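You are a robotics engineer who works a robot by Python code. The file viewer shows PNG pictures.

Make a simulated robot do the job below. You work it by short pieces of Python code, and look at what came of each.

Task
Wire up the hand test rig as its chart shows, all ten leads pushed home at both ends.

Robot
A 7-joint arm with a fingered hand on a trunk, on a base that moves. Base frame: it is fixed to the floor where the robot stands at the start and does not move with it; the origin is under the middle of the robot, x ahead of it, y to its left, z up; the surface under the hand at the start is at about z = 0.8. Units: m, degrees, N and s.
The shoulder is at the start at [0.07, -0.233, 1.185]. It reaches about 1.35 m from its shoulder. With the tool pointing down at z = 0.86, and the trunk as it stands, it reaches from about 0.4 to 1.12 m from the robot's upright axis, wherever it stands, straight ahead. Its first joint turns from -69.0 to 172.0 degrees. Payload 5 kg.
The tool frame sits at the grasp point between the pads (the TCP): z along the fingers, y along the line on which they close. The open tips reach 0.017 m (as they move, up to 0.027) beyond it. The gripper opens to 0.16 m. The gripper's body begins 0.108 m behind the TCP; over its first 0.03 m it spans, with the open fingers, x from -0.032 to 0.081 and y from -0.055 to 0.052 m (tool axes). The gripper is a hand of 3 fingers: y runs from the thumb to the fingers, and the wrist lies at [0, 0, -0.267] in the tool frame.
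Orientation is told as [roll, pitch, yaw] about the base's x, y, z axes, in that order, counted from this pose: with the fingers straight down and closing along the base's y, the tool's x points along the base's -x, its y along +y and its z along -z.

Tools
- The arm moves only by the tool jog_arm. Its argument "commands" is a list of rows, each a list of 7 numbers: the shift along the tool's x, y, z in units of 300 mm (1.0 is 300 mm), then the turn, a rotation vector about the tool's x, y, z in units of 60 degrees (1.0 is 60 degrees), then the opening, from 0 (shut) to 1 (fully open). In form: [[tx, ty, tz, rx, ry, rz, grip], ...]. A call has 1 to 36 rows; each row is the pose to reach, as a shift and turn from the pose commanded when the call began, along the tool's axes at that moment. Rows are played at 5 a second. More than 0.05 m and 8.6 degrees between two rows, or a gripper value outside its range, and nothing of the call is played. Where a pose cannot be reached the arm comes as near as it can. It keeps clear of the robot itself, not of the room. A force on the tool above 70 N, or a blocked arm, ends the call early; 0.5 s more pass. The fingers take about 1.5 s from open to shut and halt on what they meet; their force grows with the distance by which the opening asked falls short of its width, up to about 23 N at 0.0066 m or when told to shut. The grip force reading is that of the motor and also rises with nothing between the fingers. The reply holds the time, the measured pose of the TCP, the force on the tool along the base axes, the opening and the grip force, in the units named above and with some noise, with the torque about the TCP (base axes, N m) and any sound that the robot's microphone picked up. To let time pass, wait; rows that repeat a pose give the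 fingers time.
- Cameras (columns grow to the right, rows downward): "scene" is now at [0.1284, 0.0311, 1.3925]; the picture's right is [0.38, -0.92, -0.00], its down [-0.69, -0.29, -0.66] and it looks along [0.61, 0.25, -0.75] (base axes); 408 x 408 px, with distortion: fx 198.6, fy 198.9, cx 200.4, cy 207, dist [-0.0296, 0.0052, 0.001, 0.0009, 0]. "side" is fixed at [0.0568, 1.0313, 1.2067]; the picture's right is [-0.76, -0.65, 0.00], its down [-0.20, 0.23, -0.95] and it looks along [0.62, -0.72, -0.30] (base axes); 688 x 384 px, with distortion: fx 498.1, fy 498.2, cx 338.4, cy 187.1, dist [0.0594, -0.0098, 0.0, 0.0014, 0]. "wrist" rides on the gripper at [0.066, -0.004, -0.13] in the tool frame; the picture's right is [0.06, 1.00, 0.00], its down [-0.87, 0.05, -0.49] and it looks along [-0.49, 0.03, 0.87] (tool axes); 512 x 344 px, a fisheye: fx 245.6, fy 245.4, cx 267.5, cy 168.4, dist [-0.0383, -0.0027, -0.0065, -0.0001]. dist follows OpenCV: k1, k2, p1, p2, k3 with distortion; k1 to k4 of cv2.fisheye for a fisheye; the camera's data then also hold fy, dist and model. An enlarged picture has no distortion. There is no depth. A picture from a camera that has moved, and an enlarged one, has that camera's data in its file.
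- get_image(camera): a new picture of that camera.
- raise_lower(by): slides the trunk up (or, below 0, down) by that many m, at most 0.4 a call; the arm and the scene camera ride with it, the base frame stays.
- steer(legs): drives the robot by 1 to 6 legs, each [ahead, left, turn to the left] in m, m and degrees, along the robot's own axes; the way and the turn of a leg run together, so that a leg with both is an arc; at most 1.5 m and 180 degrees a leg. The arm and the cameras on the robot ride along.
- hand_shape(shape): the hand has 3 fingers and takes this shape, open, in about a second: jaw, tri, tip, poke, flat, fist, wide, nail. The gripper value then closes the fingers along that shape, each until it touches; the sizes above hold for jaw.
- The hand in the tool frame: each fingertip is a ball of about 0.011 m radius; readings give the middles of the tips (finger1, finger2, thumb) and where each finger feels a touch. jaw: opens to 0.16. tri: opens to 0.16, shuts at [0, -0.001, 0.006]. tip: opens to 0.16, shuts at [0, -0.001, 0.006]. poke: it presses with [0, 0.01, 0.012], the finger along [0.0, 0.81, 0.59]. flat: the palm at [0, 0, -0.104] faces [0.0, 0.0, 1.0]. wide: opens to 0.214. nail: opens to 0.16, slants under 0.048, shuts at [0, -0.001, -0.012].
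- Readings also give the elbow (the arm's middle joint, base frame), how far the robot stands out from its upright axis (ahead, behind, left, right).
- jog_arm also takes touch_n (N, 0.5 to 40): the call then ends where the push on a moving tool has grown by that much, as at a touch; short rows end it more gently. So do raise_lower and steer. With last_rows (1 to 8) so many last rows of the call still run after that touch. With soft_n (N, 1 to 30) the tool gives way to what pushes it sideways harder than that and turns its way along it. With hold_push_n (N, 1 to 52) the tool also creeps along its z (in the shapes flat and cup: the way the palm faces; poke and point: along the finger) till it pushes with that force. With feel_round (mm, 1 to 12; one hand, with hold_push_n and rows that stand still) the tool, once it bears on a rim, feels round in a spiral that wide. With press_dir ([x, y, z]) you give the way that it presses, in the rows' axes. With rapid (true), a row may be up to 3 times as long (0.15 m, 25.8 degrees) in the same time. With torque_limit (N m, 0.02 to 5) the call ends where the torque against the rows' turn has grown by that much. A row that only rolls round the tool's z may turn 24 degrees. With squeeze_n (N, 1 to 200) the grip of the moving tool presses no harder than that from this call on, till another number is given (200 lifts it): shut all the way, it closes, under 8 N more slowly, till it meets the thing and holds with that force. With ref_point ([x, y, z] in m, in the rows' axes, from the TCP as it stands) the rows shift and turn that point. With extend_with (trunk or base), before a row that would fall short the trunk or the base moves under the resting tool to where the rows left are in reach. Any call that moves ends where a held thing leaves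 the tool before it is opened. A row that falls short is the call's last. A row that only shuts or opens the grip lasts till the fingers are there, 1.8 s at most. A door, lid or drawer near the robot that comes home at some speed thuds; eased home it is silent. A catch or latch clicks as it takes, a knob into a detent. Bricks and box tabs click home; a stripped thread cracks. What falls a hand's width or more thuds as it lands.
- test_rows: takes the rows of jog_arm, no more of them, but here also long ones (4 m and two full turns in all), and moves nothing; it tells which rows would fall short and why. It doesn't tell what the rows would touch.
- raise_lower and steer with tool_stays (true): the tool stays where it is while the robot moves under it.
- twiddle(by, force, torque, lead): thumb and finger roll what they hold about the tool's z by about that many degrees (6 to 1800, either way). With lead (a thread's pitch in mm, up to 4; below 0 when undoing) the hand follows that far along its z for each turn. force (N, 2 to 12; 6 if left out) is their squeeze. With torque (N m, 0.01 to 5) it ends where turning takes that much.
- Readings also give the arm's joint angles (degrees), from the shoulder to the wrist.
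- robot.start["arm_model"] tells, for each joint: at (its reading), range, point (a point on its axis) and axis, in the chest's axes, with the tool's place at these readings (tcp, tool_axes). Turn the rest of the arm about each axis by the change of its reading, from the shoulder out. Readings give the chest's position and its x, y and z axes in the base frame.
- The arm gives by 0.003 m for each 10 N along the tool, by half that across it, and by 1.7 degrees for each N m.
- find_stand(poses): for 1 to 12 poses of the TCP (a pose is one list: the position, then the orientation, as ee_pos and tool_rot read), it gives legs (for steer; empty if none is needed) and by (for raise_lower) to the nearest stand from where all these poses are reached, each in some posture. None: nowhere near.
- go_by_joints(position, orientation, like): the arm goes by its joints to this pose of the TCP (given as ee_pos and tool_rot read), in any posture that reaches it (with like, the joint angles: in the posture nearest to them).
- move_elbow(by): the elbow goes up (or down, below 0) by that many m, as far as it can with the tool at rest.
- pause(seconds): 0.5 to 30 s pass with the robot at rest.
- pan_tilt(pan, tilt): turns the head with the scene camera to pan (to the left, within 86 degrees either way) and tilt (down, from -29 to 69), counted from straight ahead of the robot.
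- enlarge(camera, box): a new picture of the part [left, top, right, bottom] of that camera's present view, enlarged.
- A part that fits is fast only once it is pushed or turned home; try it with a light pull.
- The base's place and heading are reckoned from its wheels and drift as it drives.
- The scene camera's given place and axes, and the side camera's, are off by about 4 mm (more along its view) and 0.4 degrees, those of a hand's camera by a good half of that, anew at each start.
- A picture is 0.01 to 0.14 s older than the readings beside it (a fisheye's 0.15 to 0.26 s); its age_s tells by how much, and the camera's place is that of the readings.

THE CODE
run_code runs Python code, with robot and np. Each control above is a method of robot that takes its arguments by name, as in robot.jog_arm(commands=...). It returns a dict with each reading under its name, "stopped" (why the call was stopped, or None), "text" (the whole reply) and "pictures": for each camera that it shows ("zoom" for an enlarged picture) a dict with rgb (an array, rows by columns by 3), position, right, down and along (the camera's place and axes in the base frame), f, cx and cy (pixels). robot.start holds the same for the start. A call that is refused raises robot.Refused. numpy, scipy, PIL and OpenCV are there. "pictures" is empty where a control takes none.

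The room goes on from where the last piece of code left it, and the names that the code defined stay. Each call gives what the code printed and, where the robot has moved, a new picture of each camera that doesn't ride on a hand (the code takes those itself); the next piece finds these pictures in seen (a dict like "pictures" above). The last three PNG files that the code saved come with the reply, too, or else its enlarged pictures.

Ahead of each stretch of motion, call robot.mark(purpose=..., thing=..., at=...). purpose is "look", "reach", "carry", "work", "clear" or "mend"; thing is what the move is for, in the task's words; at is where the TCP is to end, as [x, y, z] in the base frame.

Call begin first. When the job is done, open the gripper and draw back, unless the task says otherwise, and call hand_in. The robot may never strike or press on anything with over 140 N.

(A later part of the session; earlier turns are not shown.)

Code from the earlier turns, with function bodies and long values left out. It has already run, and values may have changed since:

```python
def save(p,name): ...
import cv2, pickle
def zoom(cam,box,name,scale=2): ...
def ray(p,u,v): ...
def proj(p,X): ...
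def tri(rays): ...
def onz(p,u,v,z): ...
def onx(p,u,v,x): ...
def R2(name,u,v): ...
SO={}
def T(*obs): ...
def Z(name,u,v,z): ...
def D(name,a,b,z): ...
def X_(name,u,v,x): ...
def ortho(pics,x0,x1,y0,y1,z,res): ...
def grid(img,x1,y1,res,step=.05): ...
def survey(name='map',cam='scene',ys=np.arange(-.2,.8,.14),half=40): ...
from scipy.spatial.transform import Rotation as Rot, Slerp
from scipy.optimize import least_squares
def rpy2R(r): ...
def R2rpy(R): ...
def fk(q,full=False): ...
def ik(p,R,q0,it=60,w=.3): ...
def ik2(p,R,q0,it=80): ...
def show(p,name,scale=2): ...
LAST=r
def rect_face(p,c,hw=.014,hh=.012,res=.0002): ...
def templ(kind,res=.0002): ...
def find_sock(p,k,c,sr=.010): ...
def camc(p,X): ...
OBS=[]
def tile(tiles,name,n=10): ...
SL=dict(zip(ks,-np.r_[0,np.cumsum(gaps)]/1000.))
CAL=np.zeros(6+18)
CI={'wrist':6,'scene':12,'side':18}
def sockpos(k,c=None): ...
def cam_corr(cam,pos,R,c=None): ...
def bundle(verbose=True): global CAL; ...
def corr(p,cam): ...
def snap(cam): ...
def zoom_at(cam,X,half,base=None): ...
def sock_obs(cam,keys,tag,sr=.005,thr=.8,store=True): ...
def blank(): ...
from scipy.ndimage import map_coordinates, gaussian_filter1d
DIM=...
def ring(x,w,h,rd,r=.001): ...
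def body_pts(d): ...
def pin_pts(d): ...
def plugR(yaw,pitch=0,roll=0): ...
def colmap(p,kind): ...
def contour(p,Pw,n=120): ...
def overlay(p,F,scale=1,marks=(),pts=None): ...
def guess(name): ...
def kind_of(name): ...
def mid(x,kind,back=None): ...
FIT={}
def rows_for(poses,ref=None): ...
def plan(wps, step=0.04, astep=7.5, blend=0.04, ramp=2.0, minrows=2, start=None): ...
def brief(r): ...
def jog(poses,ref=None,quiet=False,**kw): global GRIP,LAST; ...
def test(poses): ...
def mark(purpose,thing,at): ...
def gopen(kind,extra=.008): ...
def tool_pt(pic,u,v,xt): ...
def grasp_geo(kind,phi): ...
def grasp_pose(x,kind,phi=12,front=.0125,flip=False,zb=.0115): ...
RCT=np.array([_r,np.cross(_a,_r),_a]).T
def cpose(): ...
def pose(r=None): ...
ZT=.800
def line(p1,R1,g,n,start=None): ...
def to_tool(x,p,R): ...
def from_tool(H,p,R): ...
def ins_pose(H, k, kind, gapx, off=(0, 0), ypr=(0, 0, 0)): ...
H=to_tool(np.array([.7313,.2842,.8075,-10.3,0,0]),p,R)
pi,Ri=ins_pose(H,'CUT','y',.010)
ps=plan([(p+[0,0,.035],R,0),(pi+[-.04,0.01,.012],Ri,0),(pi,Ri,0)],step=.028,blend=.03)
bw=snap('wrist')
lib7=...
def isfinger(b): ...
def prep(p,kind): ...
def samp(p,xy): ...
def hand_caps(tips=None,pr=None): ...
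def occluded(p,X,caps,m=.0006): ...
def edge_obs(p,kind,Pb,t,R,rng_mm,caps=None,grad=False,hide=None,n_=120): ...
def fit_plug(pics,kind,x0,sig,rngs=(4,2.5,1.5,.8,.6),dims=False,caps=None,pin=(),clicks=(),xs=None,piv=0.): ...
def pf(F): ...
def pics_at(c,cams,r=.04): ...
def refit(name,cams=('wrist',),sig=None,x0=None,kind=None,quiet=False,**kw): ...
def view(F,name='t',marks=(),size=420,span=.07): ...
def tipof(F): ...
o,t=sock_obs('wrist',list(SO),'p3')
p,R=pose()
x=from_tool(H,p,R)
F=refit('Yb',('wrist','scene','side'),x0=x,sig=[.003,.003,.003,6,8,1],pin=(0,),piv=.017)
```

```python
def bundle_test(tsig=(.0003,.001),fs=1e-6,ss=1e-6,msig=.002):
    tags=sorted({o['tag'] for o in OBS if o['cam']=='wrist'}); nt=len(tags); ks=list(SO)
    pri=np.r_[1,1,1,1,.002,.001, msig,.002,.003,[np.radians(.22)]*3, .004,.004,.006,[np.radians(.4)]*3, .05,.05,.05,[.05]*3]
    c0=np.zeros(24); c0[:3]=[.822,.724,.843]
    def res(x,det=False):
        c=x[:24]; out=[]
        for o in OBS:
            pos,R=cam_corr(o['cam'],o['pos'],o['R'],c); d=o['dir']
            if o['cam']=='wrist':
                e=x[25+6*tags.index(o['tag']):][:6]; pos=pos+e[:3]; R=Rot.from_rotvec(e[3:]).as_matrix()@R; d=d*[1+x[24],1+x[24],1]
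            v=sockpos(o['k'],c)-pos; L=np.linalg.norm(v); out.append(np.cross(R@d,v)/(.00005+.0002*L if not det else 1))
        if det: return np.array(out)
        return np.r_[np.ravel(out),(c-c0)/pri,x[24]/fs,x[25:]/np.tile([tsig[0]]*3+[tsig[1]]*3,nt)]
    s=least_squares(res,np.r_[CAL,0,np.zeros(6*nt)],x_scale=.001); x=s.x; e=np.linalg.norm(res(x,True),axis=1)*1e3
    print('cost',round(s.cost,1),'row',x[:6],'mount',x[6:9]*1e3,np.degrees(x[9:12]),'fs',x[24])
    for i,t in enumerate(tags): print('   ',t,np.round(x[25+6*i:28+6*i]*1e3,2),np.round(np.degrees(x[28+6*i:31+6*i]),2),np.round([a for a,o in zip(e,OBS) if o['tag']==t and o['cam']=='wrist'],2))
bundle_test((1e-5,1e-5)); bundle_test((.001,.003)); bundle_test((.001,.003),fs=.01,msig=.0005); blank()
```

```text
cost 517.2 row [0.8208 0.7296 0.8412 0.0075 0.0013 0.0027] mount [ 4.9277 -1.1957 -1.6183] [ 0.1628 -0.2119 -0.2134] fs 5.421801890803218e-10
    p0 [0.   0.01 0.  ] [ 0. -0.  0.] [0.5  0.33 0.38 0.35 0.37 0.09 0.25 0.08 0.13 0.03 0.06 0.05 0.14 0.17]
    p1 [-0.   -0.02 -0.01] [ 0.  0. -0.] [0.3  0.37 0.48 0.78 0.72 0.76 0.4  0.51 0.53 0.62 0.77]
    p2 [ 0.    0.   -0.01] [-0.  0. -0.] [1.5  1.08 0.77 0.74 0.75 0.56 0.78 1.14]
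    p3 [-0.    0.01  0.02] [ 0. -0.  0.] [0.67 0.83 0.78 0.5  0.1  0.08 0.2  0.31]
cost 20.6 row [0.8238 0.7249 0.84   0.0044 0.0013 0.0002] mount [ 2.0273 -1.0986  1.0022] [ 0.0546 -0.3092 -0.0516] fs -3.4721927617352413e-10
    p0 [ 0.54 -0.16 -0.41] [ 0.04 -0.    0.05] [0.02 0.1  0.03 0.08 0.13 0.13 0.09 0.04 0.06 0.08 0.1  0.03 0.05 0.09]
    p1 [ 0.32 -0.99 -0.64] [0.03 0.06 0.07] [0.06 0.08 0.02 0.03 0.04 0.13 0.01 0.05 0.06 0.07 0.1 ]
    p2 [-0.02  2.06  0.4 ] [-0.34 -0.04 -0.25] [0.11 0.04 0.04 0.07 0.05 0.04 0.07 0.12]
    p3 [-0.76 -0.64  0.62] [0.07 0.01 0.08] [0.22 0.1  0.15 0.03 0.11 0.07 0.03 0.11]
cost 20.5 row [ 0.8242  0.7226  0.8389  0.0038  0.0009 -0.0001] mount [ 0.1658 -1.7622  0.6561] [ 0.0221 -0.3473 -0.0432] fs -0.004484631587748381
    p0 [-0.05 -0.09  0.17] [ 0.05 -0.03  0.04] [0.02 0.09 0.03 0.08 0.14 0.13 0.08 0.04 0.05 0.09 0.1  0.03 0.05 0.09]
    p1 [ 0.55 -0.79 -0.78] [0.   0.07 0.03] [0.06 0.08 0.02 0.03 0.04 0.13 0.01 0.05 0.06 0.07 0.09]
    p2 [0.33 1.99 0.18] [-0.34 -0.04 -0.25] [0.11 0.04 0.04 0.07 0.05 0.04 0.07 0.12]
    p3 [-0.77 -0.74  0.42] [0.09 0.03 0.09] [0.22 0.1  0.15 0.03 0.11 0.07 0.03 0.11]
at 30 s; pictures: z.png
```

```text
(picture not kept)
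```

```python
lib8=r'''
def bundle(verbose=True,maxtags=14):
    global CAL
    tags=[]
    for o in OBS:
        if o['cam']=='wrist' and o['tag'] not in tags: tags.append(o['tag'])
    tags=tags[:1]+tags[1:][-maxtags:]; nt=len(tags); O=[o for o in OBS if o['cam']!='wrist' or o['tag'] in tags]
    pri=np.r_[1,1,1,1,.002,.0005, .0005,.002,.003,[np.radians(.22)]*3, .004,.004,.006,[np.radians(.4)]*3, .05,.05,.05,[.05]*3]
    c0=np.zeros(24); c0[:3]=[.822,.724,.843]
    POS=np.array([o['pos'] for o in O]); RR=np.array([o['R'] for o in O]); DIR=np.array([o['dir'] for o in O]); ci=np.array([CI[o['cam']] for o in O]); ti=np.array([tags.index(o['tag']) if o['cam']=='wrist' else nt for o in O]); sl=np.array([SL[o['k']] for o in O])
    def res(x,det=False):
        c=x[:24]; m=c[ci[:,None]+np.arange(6)]; e=np.r_[x[24:],np.zeros(6)].reshape(-1,6)[ti]
        pos=POS+np.einsum('nij,nj->ni',RR,m[:,:3])+e[:,:3]; d=Rot.from_rotvec(e[:,3:]).apply(np.einsum('nij,nj->ni',RR,Rot.from_rotvec(m[:,3:]).apply(DIR)))
        v=c[:3]+(sl*(1+c[5]))[:,None]*np.array([-np.sin(c[3]),np.cos(c[3]),c[4]])-pos; out=np.cross(d,v)
        if det: return out
        return np.r_[np.ravel(out/(.00006+.0002*np.linalg.norm(v,axis=1))[:,None]),(c-c0)/pri,x[24:]/np.tile([.0008]*3+[.002]*3,nt)]
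    s=least_squares(res,np.r_[CAL,np.zeros(6*nt)],loss='soft_l1',f_scale=2,x_scale=.001); CAL=s.x[:24]
    if verbose: print('row',CAL[:6],'wrist',CAL[6:9]*1e3,np.degrees(CAL[9:12]),'maxres',np.linalg.norm(res(s.x,True),axis=1).max().round(5))
    for k in SO: SO[k]=sockpos(k)
LOC={'pos':None,'e':np.zeros(6)}; NT=[10]
def corr(p,cam):
    q=dict(p); raw=(np.array(p['position']),np.array([p['right'],p['down'],p['along']]).T); pos,R=cam_corr(cam,*raw)
    if cam=='wrist' and LOC['pos'] is not None and np.abs(raw[0]-LOC['pos']).max()<.0006:
        pos=pos+LOC['e'][:3]+(LOC['pos']-raw[0]); R=Rot.from_rotvec(LOC['e'][3:]).as_matrix()@R
    q['raw']=raw; q['position']=pos; q['right'],q['down'],q['along']=R.T; q['cam']=cam; return q
PLUGGED=set()
def localize(tag=None,keys=None,near=.26):
    LOC['pos']=None; b=snap('wrist'); n0=len(OBS)
    if tag is None:
        NT[0]+=1; tag='q%d'%NT[0]; caps=hand_caps()
        keys=keys or [k for k in SO if k not in PLUGGED and abs(SO[k][1]-b['position'][1])<near and not occluded(b,SO[k],caps,.004)]
        sock_obs('wrist',keys,tag,sr=.006,thr=.85)
    O=[o for o in OBS if o['cam']=='wrist' and o['tag']==tag]
    if not O: print('no sockets seen'); return
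    def res(e,det=False):
        out=[]
        for o in O:
            pos,R=cam_corr('wrist',o['pos'],o['R']); v=SO[o['k']]-pos-e[:3]
            out.append(np.cross(Rot.from_rotvec(e[3:]).apply(R@o['dir']),v)/(1 if det else .00006+.0003*np.linalg.norm(v)))
        return np.array(out) if det else np.r_[np.ravel(out),e/([.0008]*3+[.002]*3)]
    s=least_squares(res,np.zeros(6),loss='soft_l1',f_scale=2,x_scale=.001); LOC.update(pos=O[0]['pos'],e=s.x)
    print('loc',[o['k'] for o in O],np.round(s.x[:3]*1e3,1),np.round(np.degrees(s.x[3:]),2),'res',np.round(np.linalg.norm(res(s.x,True),axis=1).max()*1e3,2))
CT=np.array([.0662,-.0043,-.1307])
def cpose():
    w=snap('wrist'); Rc=Rot.from_matrix(np.array([w['right'],w['down'],w['along']]).T).as_matrix()@Rot.from_rotvec(-CAL[9:12]).as_matrix()
    R=Rc@RCT.T; return np.array(w['position'])-Rc@CAL[6:9]-R@CT,R
def rel(F,k):
    v=plugR(np.degrees(CAL[3])).T@(tipof(F)-SO[k])*1e3; return 'tip-%s %s mm, ypr %s'%(k,np.round(v,2),np.round(F['x'][3:]-[np.degrees(CAL[3]),0,0],1))
'''
exec(lib8); bundle(); localize('p3')
p,R=pose(); x=FIT['Yb']['x']
F=refit('Yb',('wrist',),x0=x,sig=[.003,.003,.003,6,8,1],pin=(0,),piv=.017); print(rel(F,'CUT'),'in tool',to_tool(F['x'],p,R)[0]); view(F,size=700,marks=[SO['CUT']])
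# pin length from the free yellow plug
F2=refit('Ya',('side','scene'),x0=[.753,.352,.8073,-28,0,0],sig=[.01,.01,.005,10,1,1],pin=(0,1),dims=True,rngs=(6,5,4,2.5,1.5,1.5,.8,.6)); view(F2,'u')
```

```text
row [0.8232 0.7233 0.8395 0.0048 0.0015 0.0001] wrist [ 0.1724 -1.7821  1.212 ] [ 0.0657 -0.2718 -0.0615] maxres 0.00022
loc ['R_TH', 'R_IX', 'R_DATA', 'SUP', 'D_BUS', 'CUT', 'S1I', 'S1O'] [-1.  -0.3  0.6] [0.06 0.02 0.08] res 0.21
Yb x [0.7847 0.1482 0.8382] ypr [ 0.9  2.5 -0.1] sd [0.24 0.05 0.35 0.11 0.41 1.  ] n [(0, 0, 43), (0, 1, 44)] rms 0.30 dims [30.4 14.6 14.6] pl 28.0
tip-CUT [-13.22   1.47   0.78] mm, ypr [ 0.6  2.5 -0.1] in tool [-0.0243 -0.0036  0.0107]
Ya x [0.7551 0.3498 0.8067] ypr [-28.9   0.3   0. ] sd [0.2  0.17 0.11 0.22 0.34 0.99] n [(0, 0, 112), (0, 1, 29), (1, 0, 107), (1, 1, 41)] rms 0.37 dims [31.1 14.6 14.6] pl 28.1
at 30 s; pictures: t.png, u.png
```

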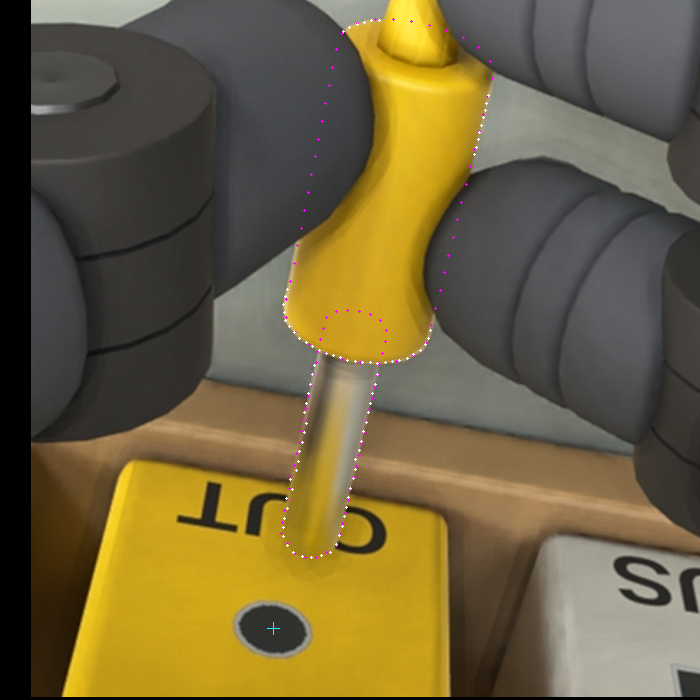

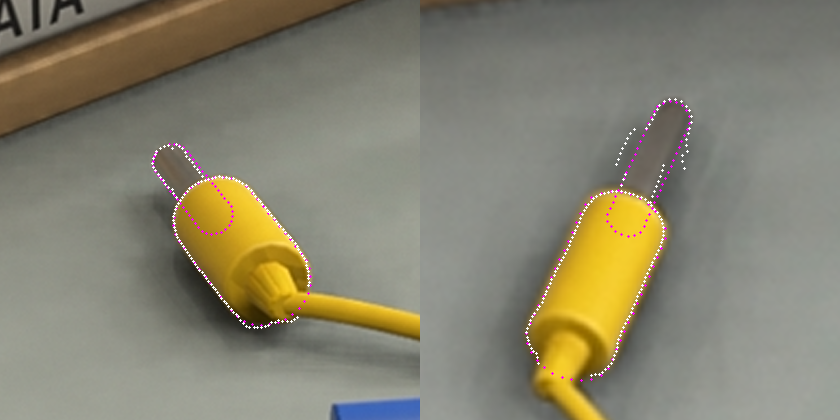

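```python
F=FIT['Yb']; p,R=pose(); H=to_tool(F['x'],p,R)
pi,Ri=ins_pose(H,'CUT','y',.003); ps=line(pi,Ri,0,3); ps.append(ps[-1])
mark('work','yellow lead, first plug, into CUTOUT OUT',ins_pose(H,'CUT','y',-.028)[0])
r=jog(ps); localize(); p,R=pose(); print(p-pi,R2rpy(R),R2rpy(Ri))
F=refit('Yb',('wrist',),x0=from_tool(H,p,R),sig=[.002,.002,.002,3,3,1],pin=(0,),piv=.017); print(rel(F,'CUT'),'in tool',to_tool(F['x'],p,R)[0]); view(F,size=700,marks=[SO['CUT']]);
```

```text
ee_pos: [0.771, 0.1474, 0.8512] | tool_rot: [-0.2, 2.2, 8.2] | ft_force: [-0.6, 1.6, -0.8] | torque: [-0.01, 0.0, 0.0] | finger_gap: 0.0053 | grasp_force: 16.4 | fingertips: [[0.0144, 0.0139, 0.0064], [-0.0143, 0.0135, 0.0075], [-0.0003, -0.0131, 0.0037]] | touch: [[0.0145, 0.0054, 0.0099], [-0.0144, 0.007, 0.0089], [-0.0009, -0.0059, 0.0079]] | joint angles: [113.9, 43.9, -127.0, 101.2, -69.0, 14.1, 45.9] | joints allow a turn about the tool's z of: [130.0, -220.0]
loc ['SUP', 'S1I', 'S1O'] [ 1.   0.6 -1.5] [0.01 0.   0.02] res 0.04
[0.0004 0.0007 0.0003] [-0.0456  2.2782  8.3526] [-0.0792  2.3377  8.2676]
Yb x [0.7952 0.1477 0.8392] ypr [0.3 0.1 0. ] sd [0.24 0.05 0.41 0.12 0.47 1.  ] n [(0, 0, 32), (0, 1, 44)] rms 0.30 dims [30.4 14.6 14.6] pl 28.0
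tip-CUT [-2.73  0.66  0.66] mm, ypr [0.  0.1 0. ] in tool [-0.0242 -0.0037  0.0105]
at 31 s; pictures: scene, side, t.png
```

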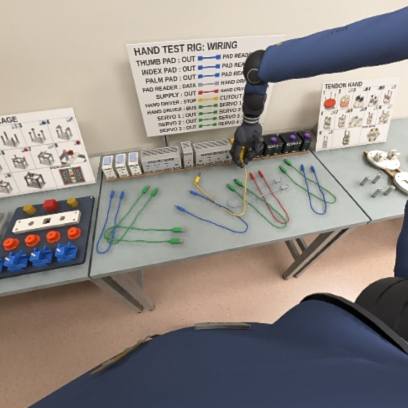

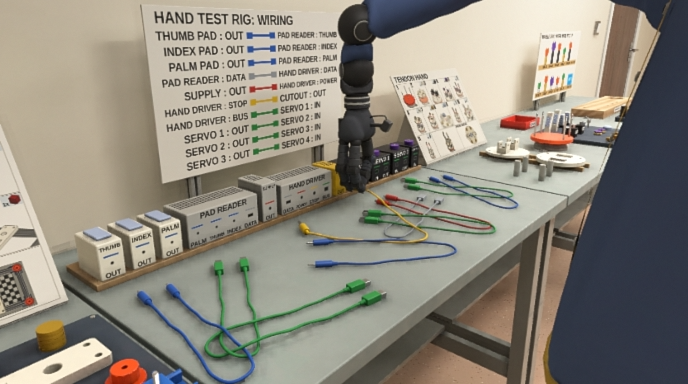

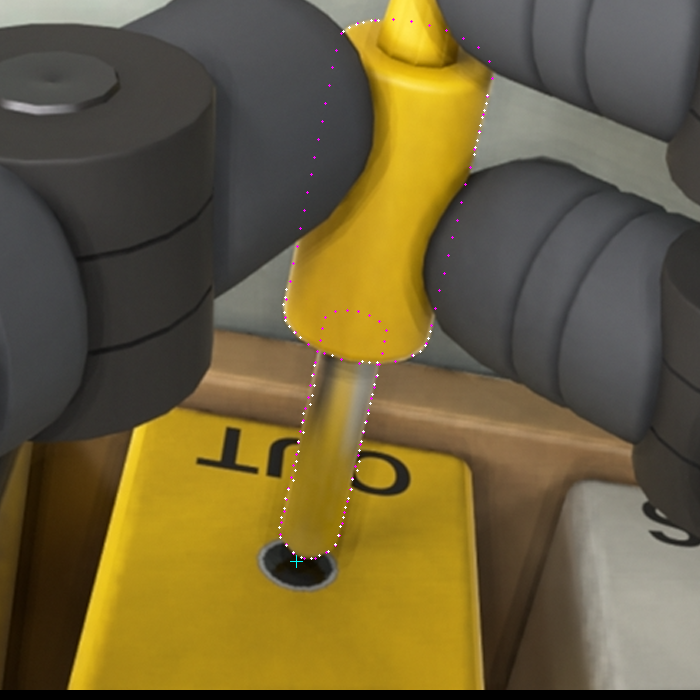

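```python
p,R=pose(); H=to_tool(F['x'],p,R)
ps=[(*ins_pose(H,'CUT','y',g),0) for g in [.001,-.001,-.004,-.008,-.012,-.016,-.020,-.024,-.027,-.029,-.030]]
r=jog(ps,touch_n=10); localize(); p,R=pose(); print(p-ins_pose(H,'CUT','y',-.028)[0],R2rpy(R))
F=refit('Yb',('wrist',),x0=from_tool(H,p,R),sig=[.003,.002,.001,3,3,1],piv=.017); print(rel(F,'CUT'),'in tool',to_tool(F['x'],p,R)[0]); view(F,size=700,marks=[SO['CUT']]);
```

```text
ee_pos: [0.7781, 0.1462, 0.8494] | tool_rot: [0.1, 2.7, 8.4] | ft_force: [0.0, 0.0, -0.7] | torque: [0.02, 0.0, 0.0] | finger_gap: 0.0001 | grasp_force: 16.0 | fingertips: [[0.0147, 0.0057, 0.0039], [-0.0153, 0.0064, 0.0039], [-0.0002, -0.0047, 0.0021]] | joint angles: [113.3, 43.3, -126.8, 99.6, -69.2, 14.8, 45.0] | joints allow a turn about the tool's z of: [130.0, -220.0] | stopped in row 5: the held thing left the tool; the commanded pose is now the measured one
loc ['SUP', 'CUT', 'S1I', 'S1O'] [-0.2  0.  -1.2] [ 0.1   0.05 -0.02] res 0.05
[-0.0234 -0.0004 -0.0015] [0.2137 2.786  8.3658]
Yb x [0.8024 0.1468 0.8369] ypr [ 0.3 -0.4  0.2] sd [3.   2.19 1.34 3.   3.   1.  ] n [] rms 9.00 dims [30.4 14.6 14.6] pl 28.0
tip-CUT [ 4.49 -0.26 -1.87] mm, ypr [ 0.  -0.4  0.2] in tool [-0.0242 -0.0036  0.0104]
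at 35 s; pictures: scene, side, t.png
```

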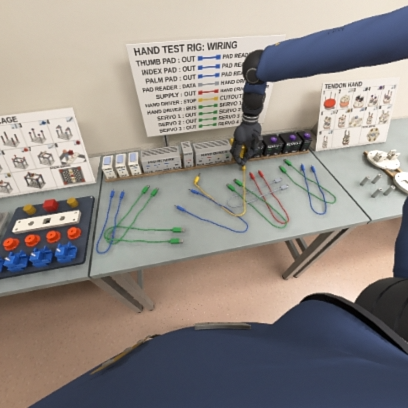

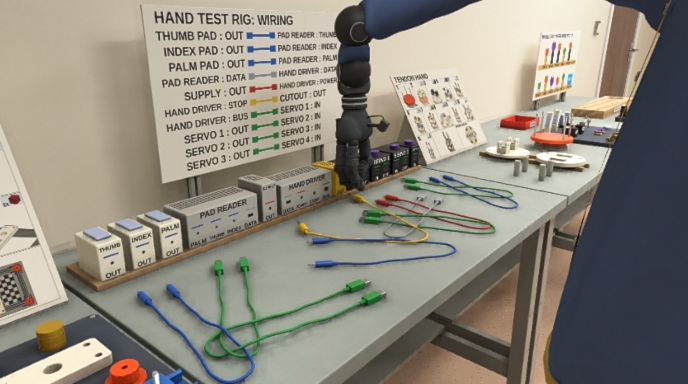

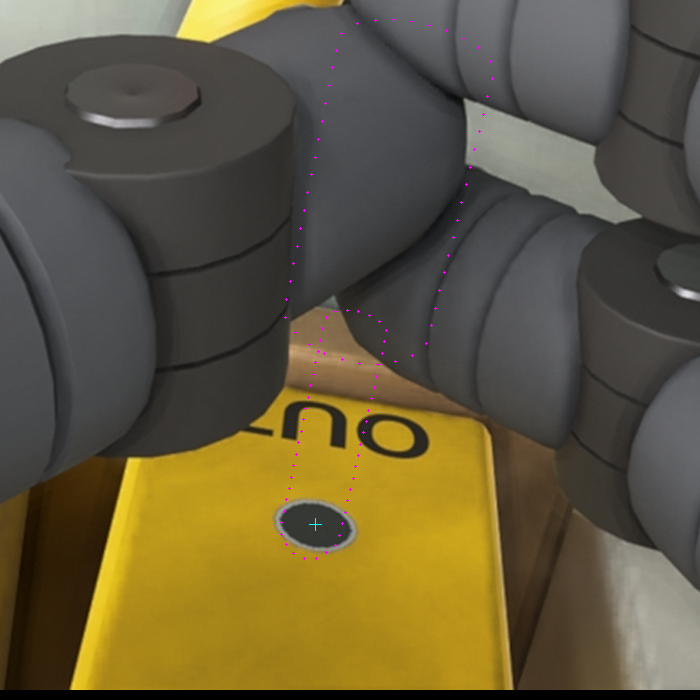

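```python
show(snap('wrist'),'a',2); show(zoom_at('side',[.77,.14,.82],(57,32)),'b',2); MAP=survey(ys=np.arange(-.15,.8,.14))
```

```text
at 35 s; pictures: a.png, b.png, map.png
```

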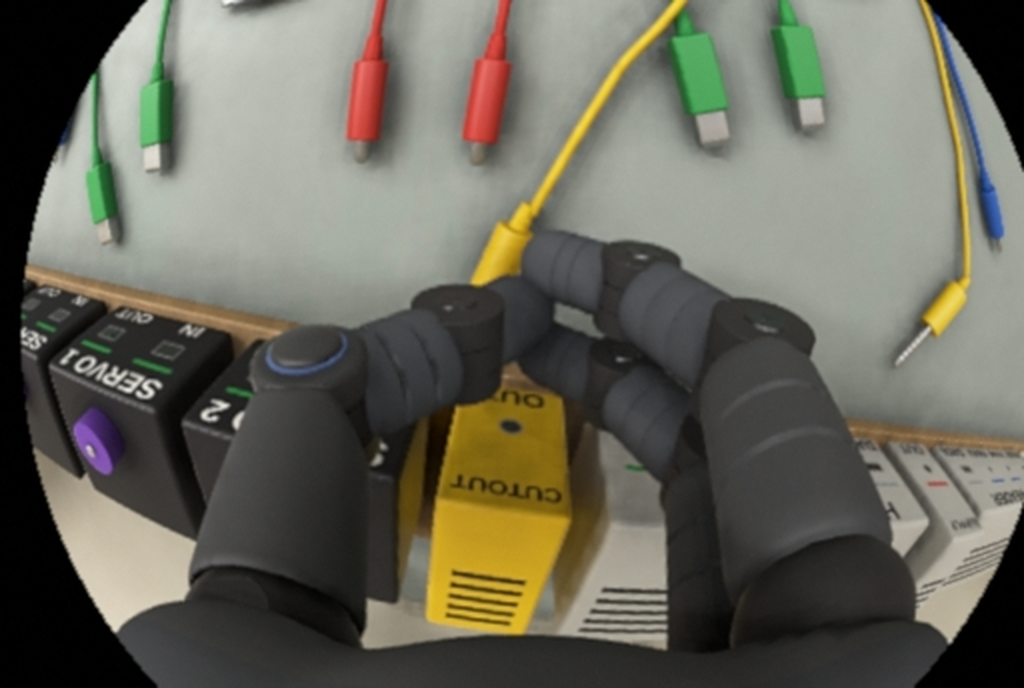

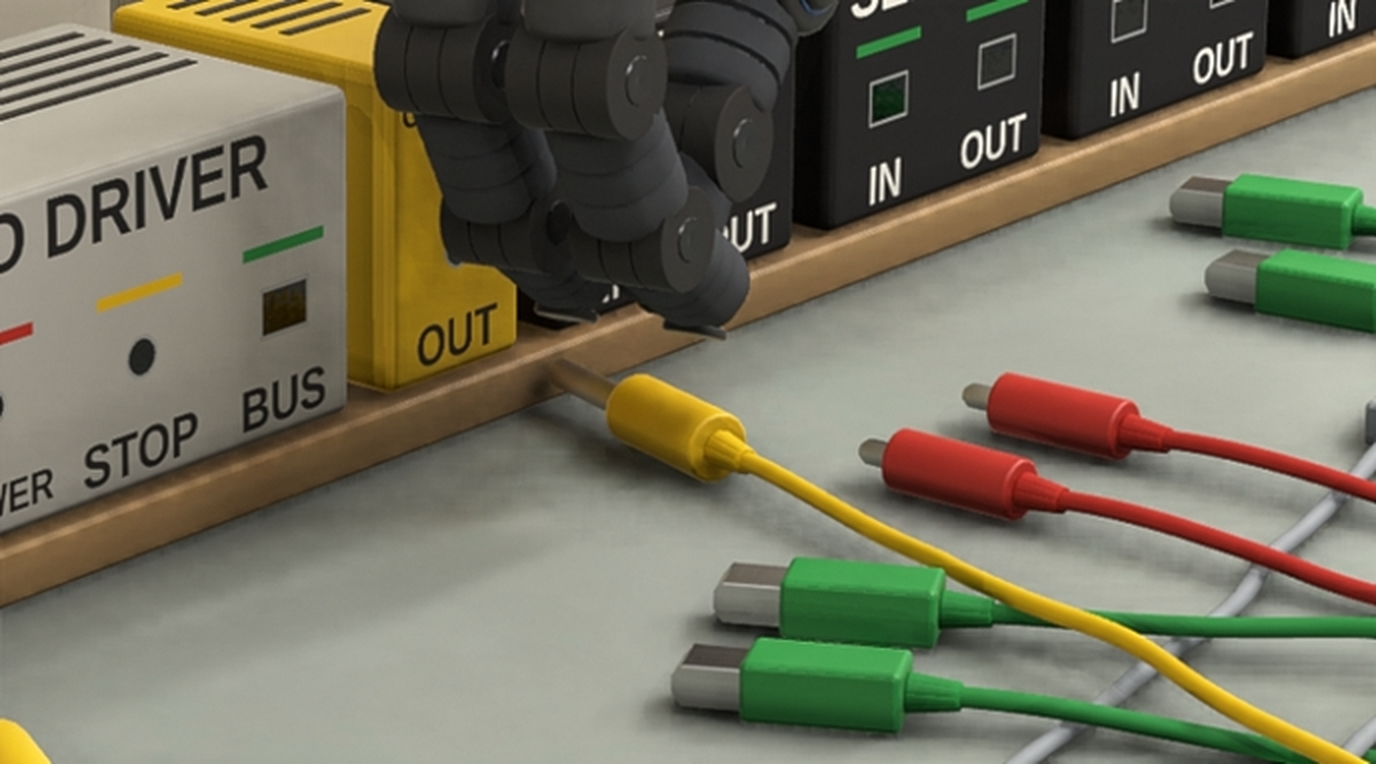

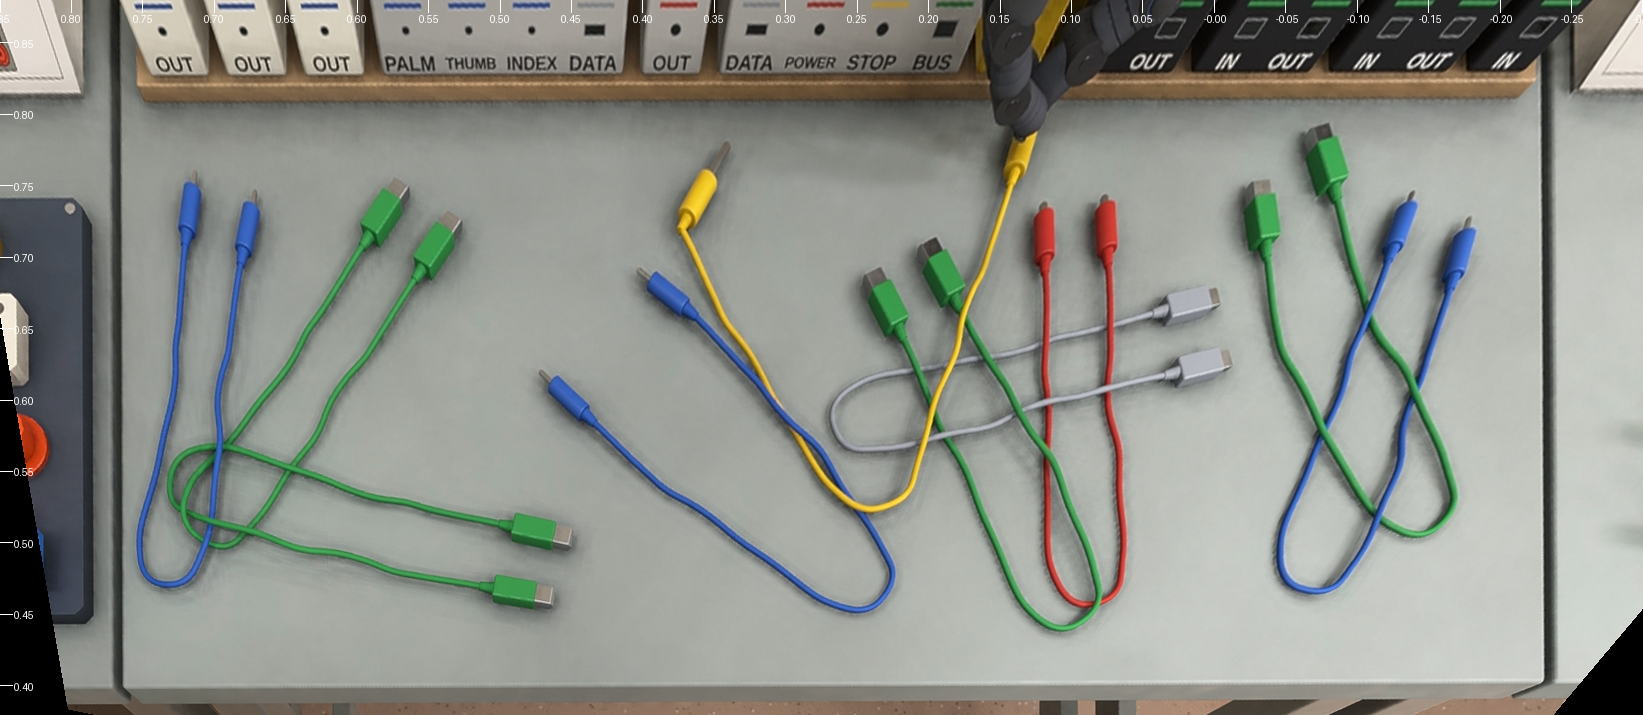

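```python
F=refit('Yb',('side','wrist','scene'),x0=[.785,.131,.8068,-17,0,0],sig=[.01,.01,.002,10,1,1],rngs=(6,5,4,2.5,1.5,1.5,.8,.6))
pg,Rg,gap=grasp_pose(F['x'],'y',phi=9,zb=.013); print(pg,R2rpy(Rg))
mark('mend','yellow lead, first plug',pg)
r=jog(plan([(pg+[-.002,0,.05],Rg,.45)]),quiet=True)
r=robot.hand_shape(shape='nail'); LAST=r; GRIP=1.; brief(r)
ps=plan([(pg+[0,0,.025],Rg,.024/.16)]); ps.append(ps[-1]); r=jog(ps); p,R=pose()
show(zoom_at('wrist',p,(95,64)),'a',2); show(zoom_at('side',p,(57,32)),'b',2); show(zoom_at('scene',p,34),'c',2);
```

```text
Yb x [0.7943 0.1287 0.8061] ypr [-14.7   2.1   0.3] sd [0.15 0.14 0.12 0.42 0.37 1.06] n [(0, 0, 87), (1, 0, 34), (2, 0, 73)] rms 0.62 dims [30.4 14.6 14.6] pl 28.0
[0.7702 0.1338 0.8188] [ 0.      0.     -5.6835]
  ee_pos: [0.7667, 0.1339, 0.8711] | tool_rot: [-0.2, -0.2, -5.6] | ft_force: [-0.5, -0.5, -0.1] | torque: [0.01, -0.02, 0.0] | finger_gap: 0.1593 | grasp_force: 0.0 | fingertips: [[0.0144, 0.0896, 0.0074], [-0.0145, 0.0886, 0.0069], [-0.0001, -0.0897, 0.0063]] | joint angles: [114.5, 47.0, -124.7, 103.1, -70.7, 11.8, 59.1]
  ee_pos: [0.7692, 0.1347, 0.8461] | tool_rot: [0.3, -0.1, -5.7] | ft_force: [-0.2, 0.6, 0.3] | torque: [0.03, 0.01, -0.04] | finger_gap: 0.0244 | grasp_force: 0.0 | fingertips: [[0.0143, 0.0225, -0.0109], [-0.0145, 0.0234, -0.0122], [0.0007, -0.0251, -0.0134]] | joint angles: [112.9, 46.9, -125.4, 102.7, -68.7, 10.8, 59.0] | joints allow a turn about the tool's z of: [110.0, -230.0]
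at 42 s; pictures: scene, side, a.png, b.png, c.png
```

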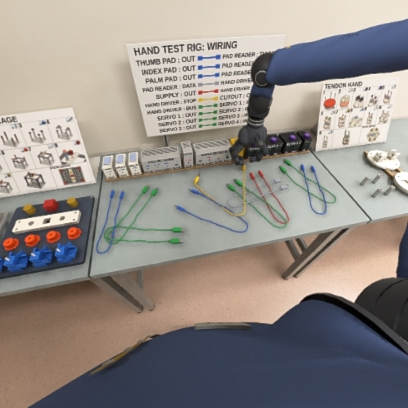

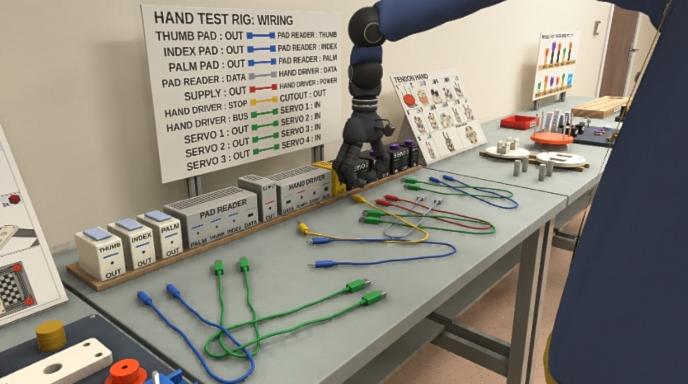

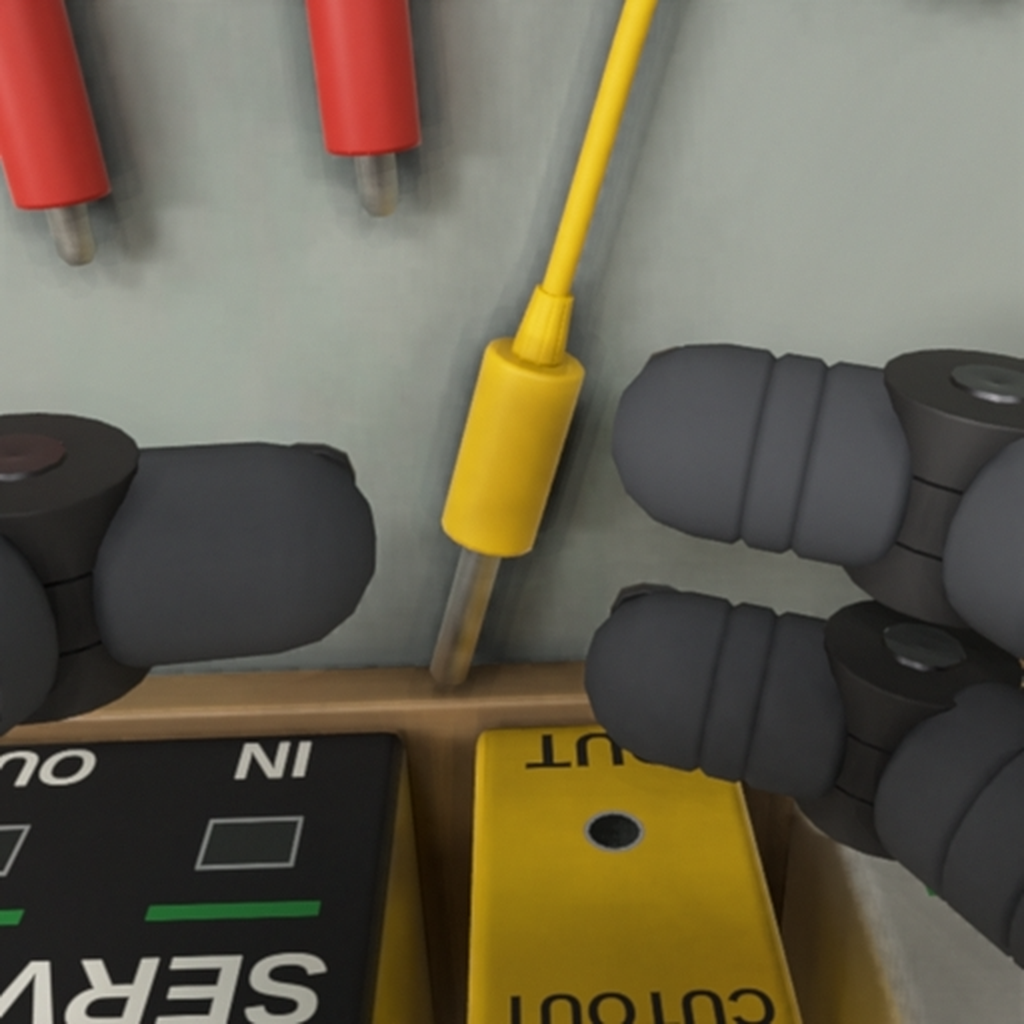

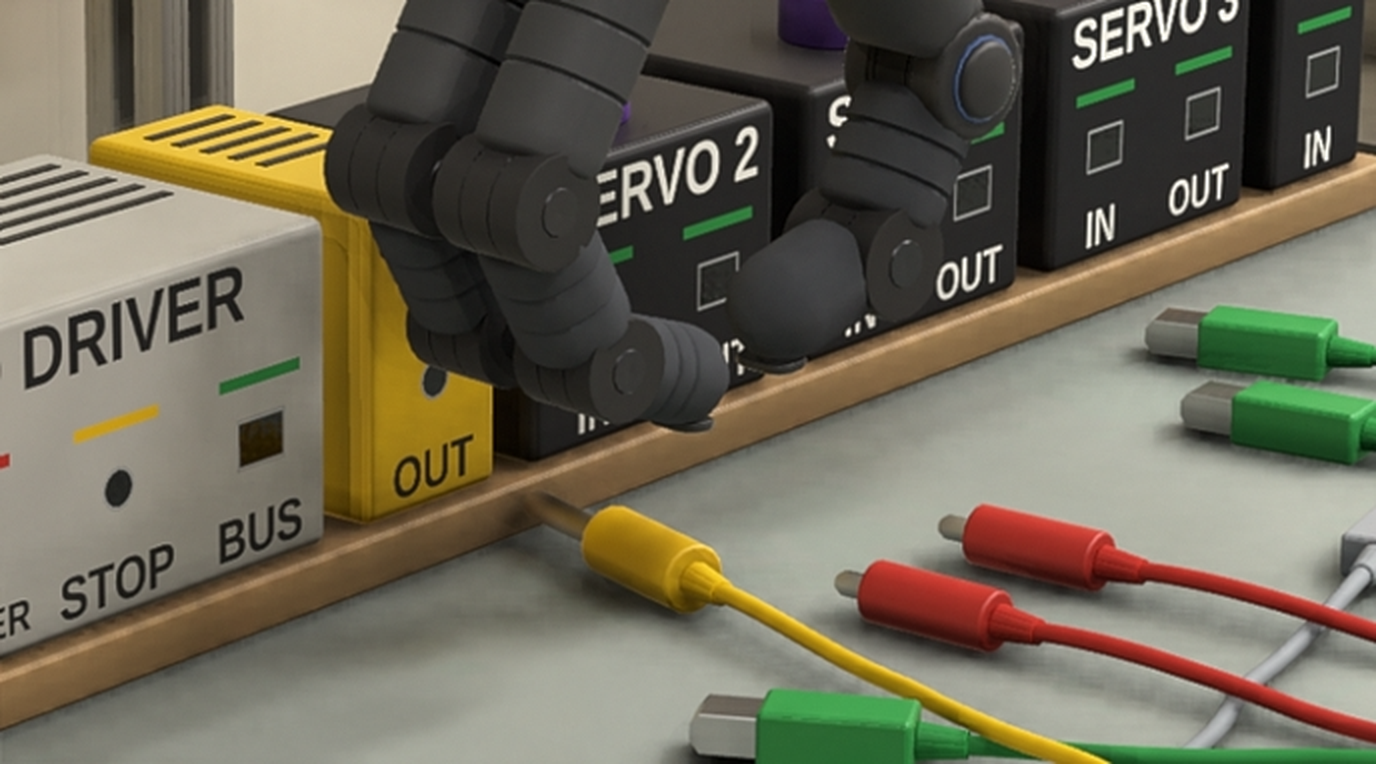

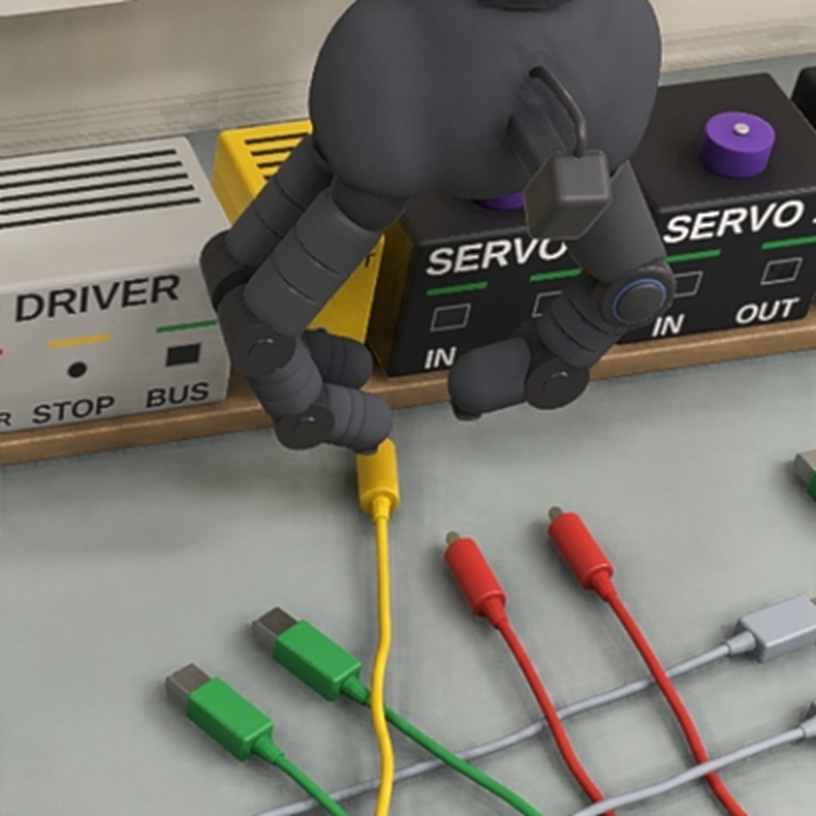

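```python
localize(); p,R=pose()
bw=snap('wrist')
F=refit('Yb',('wrist',),sig=[.005,.005,.001,5,1,1],x0=[.7943,.1287,.8065,-14.7,0,0])
pg,Rg,gap=grasp_pose(F['x'],'y',phi=9,front=.0135); pg[2]=ZT+.001; print(p,pg,R2rpy(Rg))
ps=line(pg+[0,0,.012],Rg,GRIP,3)+line(pg-[0,0,.006],Rg,GRIP,6,start=(pg+[0,0,.012],Rg))
r=jog(ps,touch_n=3); p,R=pose(); print(p,R2rpy(R))
show(zoom_at('wrist',p,(95,64)),'a',2); show(zoom_at('side',p+[0,0,.01],(57,32)),'b',2);
```

```text
loc ['SUP', 'D_DATA', 'CUT', 'S2I', 'S3I'] [ 0.7 -1.2 -0.5] [-0.02 -0.01  0.1 ] res 0.09
Yb x [0.7918 0.1297 0.8081] ypr [-16.1  -2.5  -0.2] sd [0.2  0.06 0.32 0.19 1.21 1.03] n [(0, 0, 107)] rms 0.29 dims [30.4 14.6 14.6] pl 28.0
[0.7696 0.1338 0.8448] [0.7669 0.1357 0.801 ] [ 0.      0.     -7.0904]
  ee_pos: [0.766, 0.1356, 0.7985] | tool_rot: [-0.2, 0.3, -7.3] | ft_force: [0.4, 0.4, -0.1] | torque: [0.0, 0.01, -0.01] | finger_gap: 0.0249 | grasp_force: 0.0 | fingertips: [[0.0155, 0.0236, -0.0126], [-0.0145, 0.0234, -0.0122], [0.0003, -0.0245, -0.0132]] | joint angles: [109.0, 46.1, -125.8, 101.8, -66.5, 8.1, 60.8] | joints allow a turn about the tool's z of: [110.0, -230.0] | stopped in row 9: the force on the tool changed by as much as was asked; the commanded pose now lies on the row's line, as far along as the tool got
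[0.767  0.1362 0.7994] [-0.2577  0.2924 -7.2164]
at 45 s; pictures: scene, side, a.png, b.png
```

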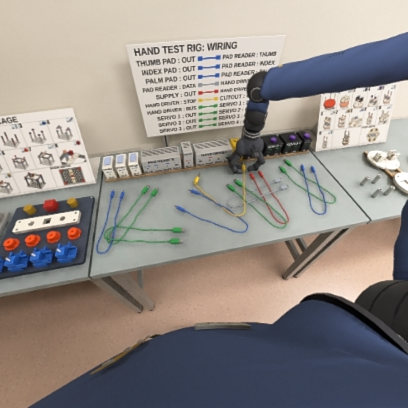

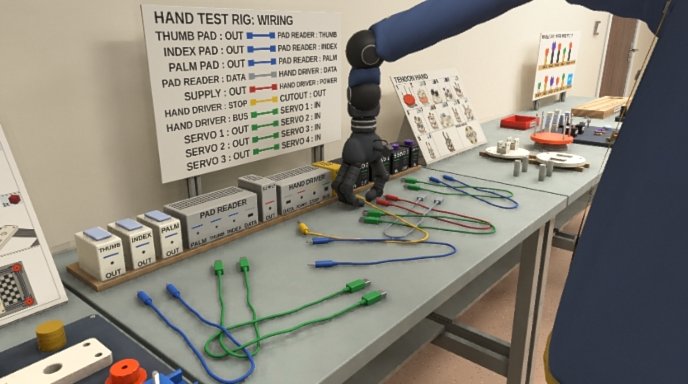

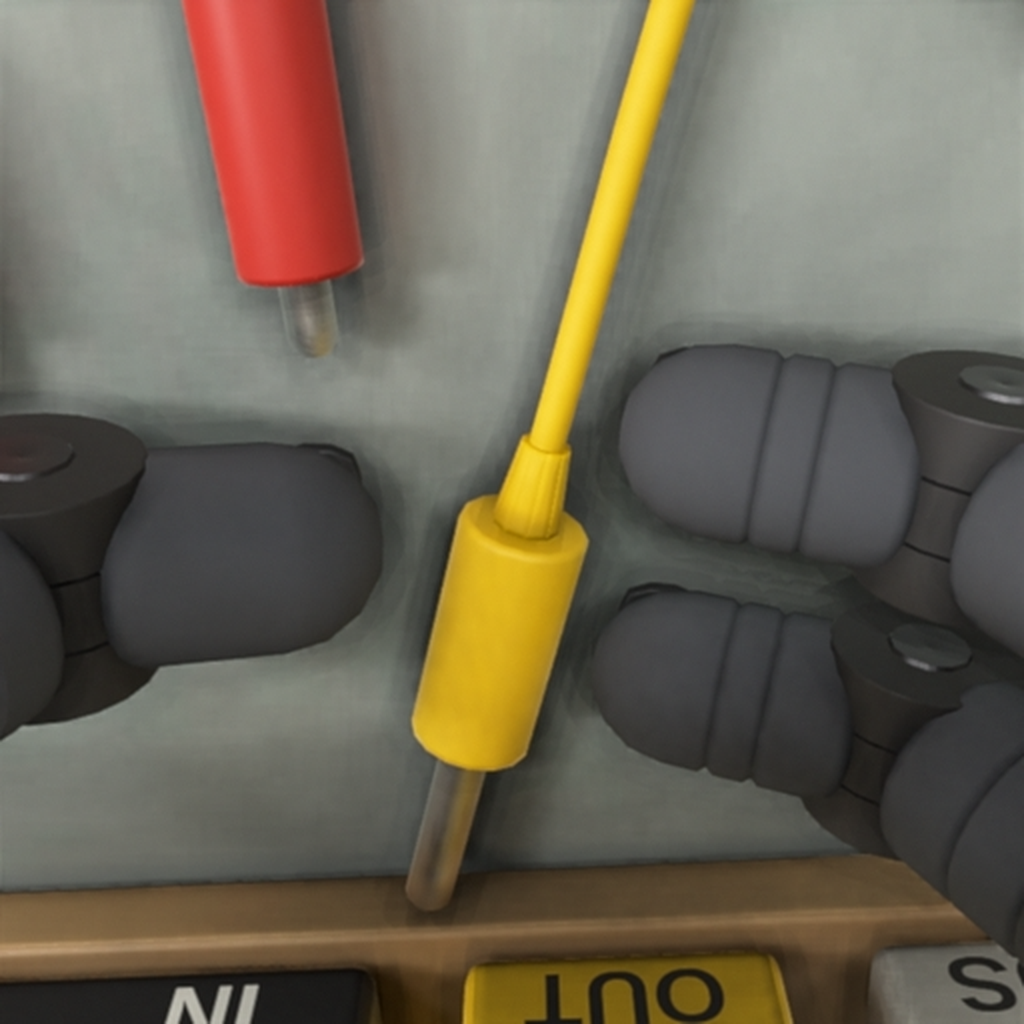

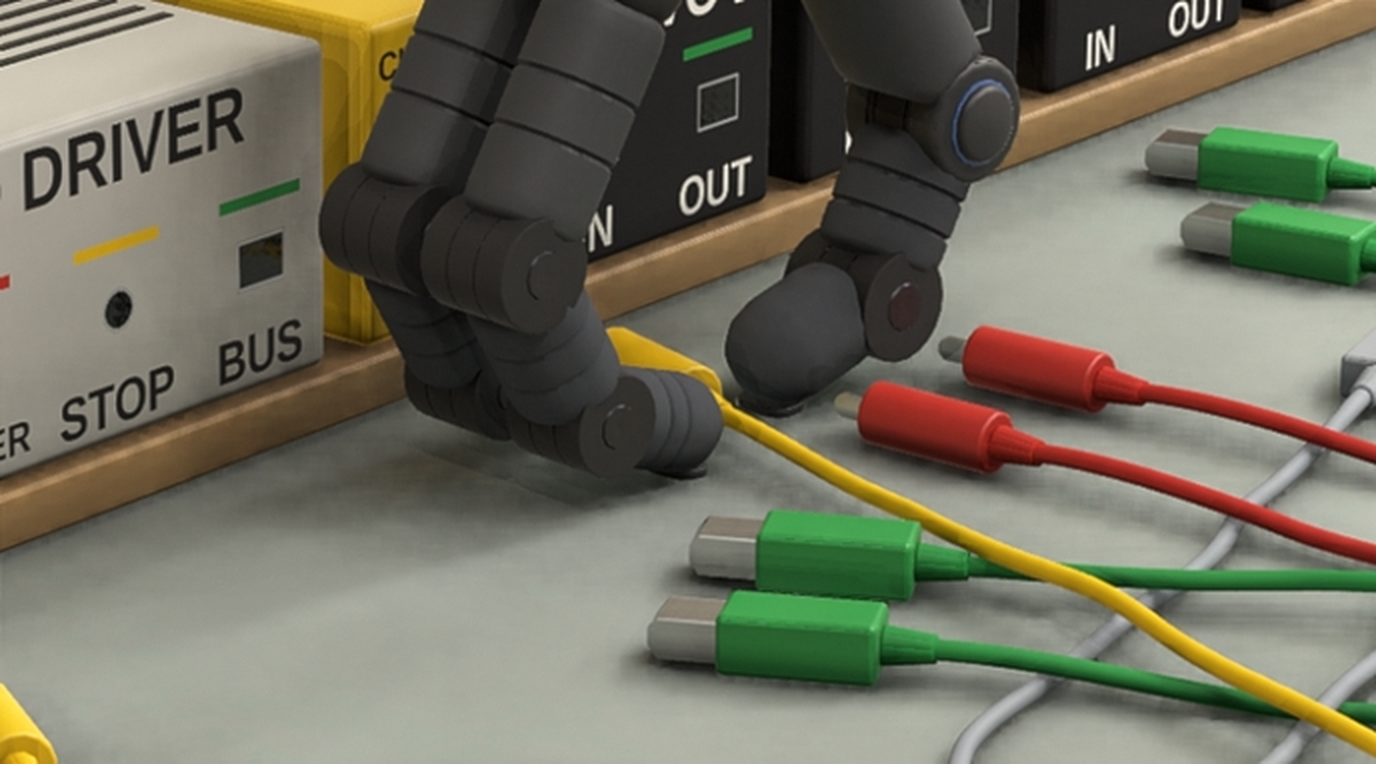

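```python
p,R=pose()
r=jog([(p,R,0.0)]*2,squeeze_n=10,hold_push_n=3); p,R=pose(); print(p,R2rpy(R))
def hand_caps(tips=None,pr=None):
    p,R=pr or pose(); T=np.array(tips if tips is not None else LAST['fingertips']); C=[]; nail=LAST['shape']=='nail'
    for t in T:
        s=np.sign(t[1]); a=t
        if nail: b=t+[0,s*.027,-.008]; c=b+[0,s*.018,-.033]; e=c+[0,-s*.025,-.05]
        else: b=t+[0,s*.0128,-.0246]; c=b+[0,s*(.015 if s>0 else .022),-.035]; e=c+[0,-s*.005,-.05]
        C+=[(p+R@a,p+R@b,.0112),(p+R@b,p+R@c,.0135),(p+R@c,p+R@e,.015)]
    return C
F=refit('Yb',('wrist',),sig=[.003,.003,.002,8,4,1],pin=(0,)); print('in tool',to_tool(F['x'],p,R)[0]); F['ps'].append(zoom_at('scene',p,34)); view(F,size=600);
```

```text
ee_pos: [0.7663, 0.136, 0.798] | tool_rot: [-0.2, 0.2, -7.3] | ft_force: [-0.1, 0.1, 2.0] | mean force: [-0.02, -0.18, 1.92] | torque: [0.03, -0.05, 0.0] | finger_gap: 0.007 | grasp_force: 9.9 | fingertips: [[0.015, 0.013, -0.0119], [-0.0145, 0.0137, -0.0111], [0.0001, -0.0162, -0.0139]] | touch: [[0.0126, 0.0051, -0.0095], [-0.0139, 0.0066, -0.0077], [-0.0005, -0.007, -0.0115]] | joint angles: [108.9, 46.1, -125.8, 101.7, -66.5, 8.1, 60.8] | joints allow a turn about the tool's z of: [110.0, -230.0]
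[0.7672 0.1362 0.7977] [-0.2675  0.3016 -7.2317]
Yb x [0.7917 0.1269 0.8083] ypr [-16.9   0.4   0.1] sd [0.24 0.04 0.3  0.11 0.37 1.05] n [(0, 0, 55), (0, 1, 42)] rms 0.21 dims [30.4 14.6 14.6] pl 28.0
in tool [-0.0255 -0.0062 -0.0107]
at 46 s; pictures: scene, side, t.png
```

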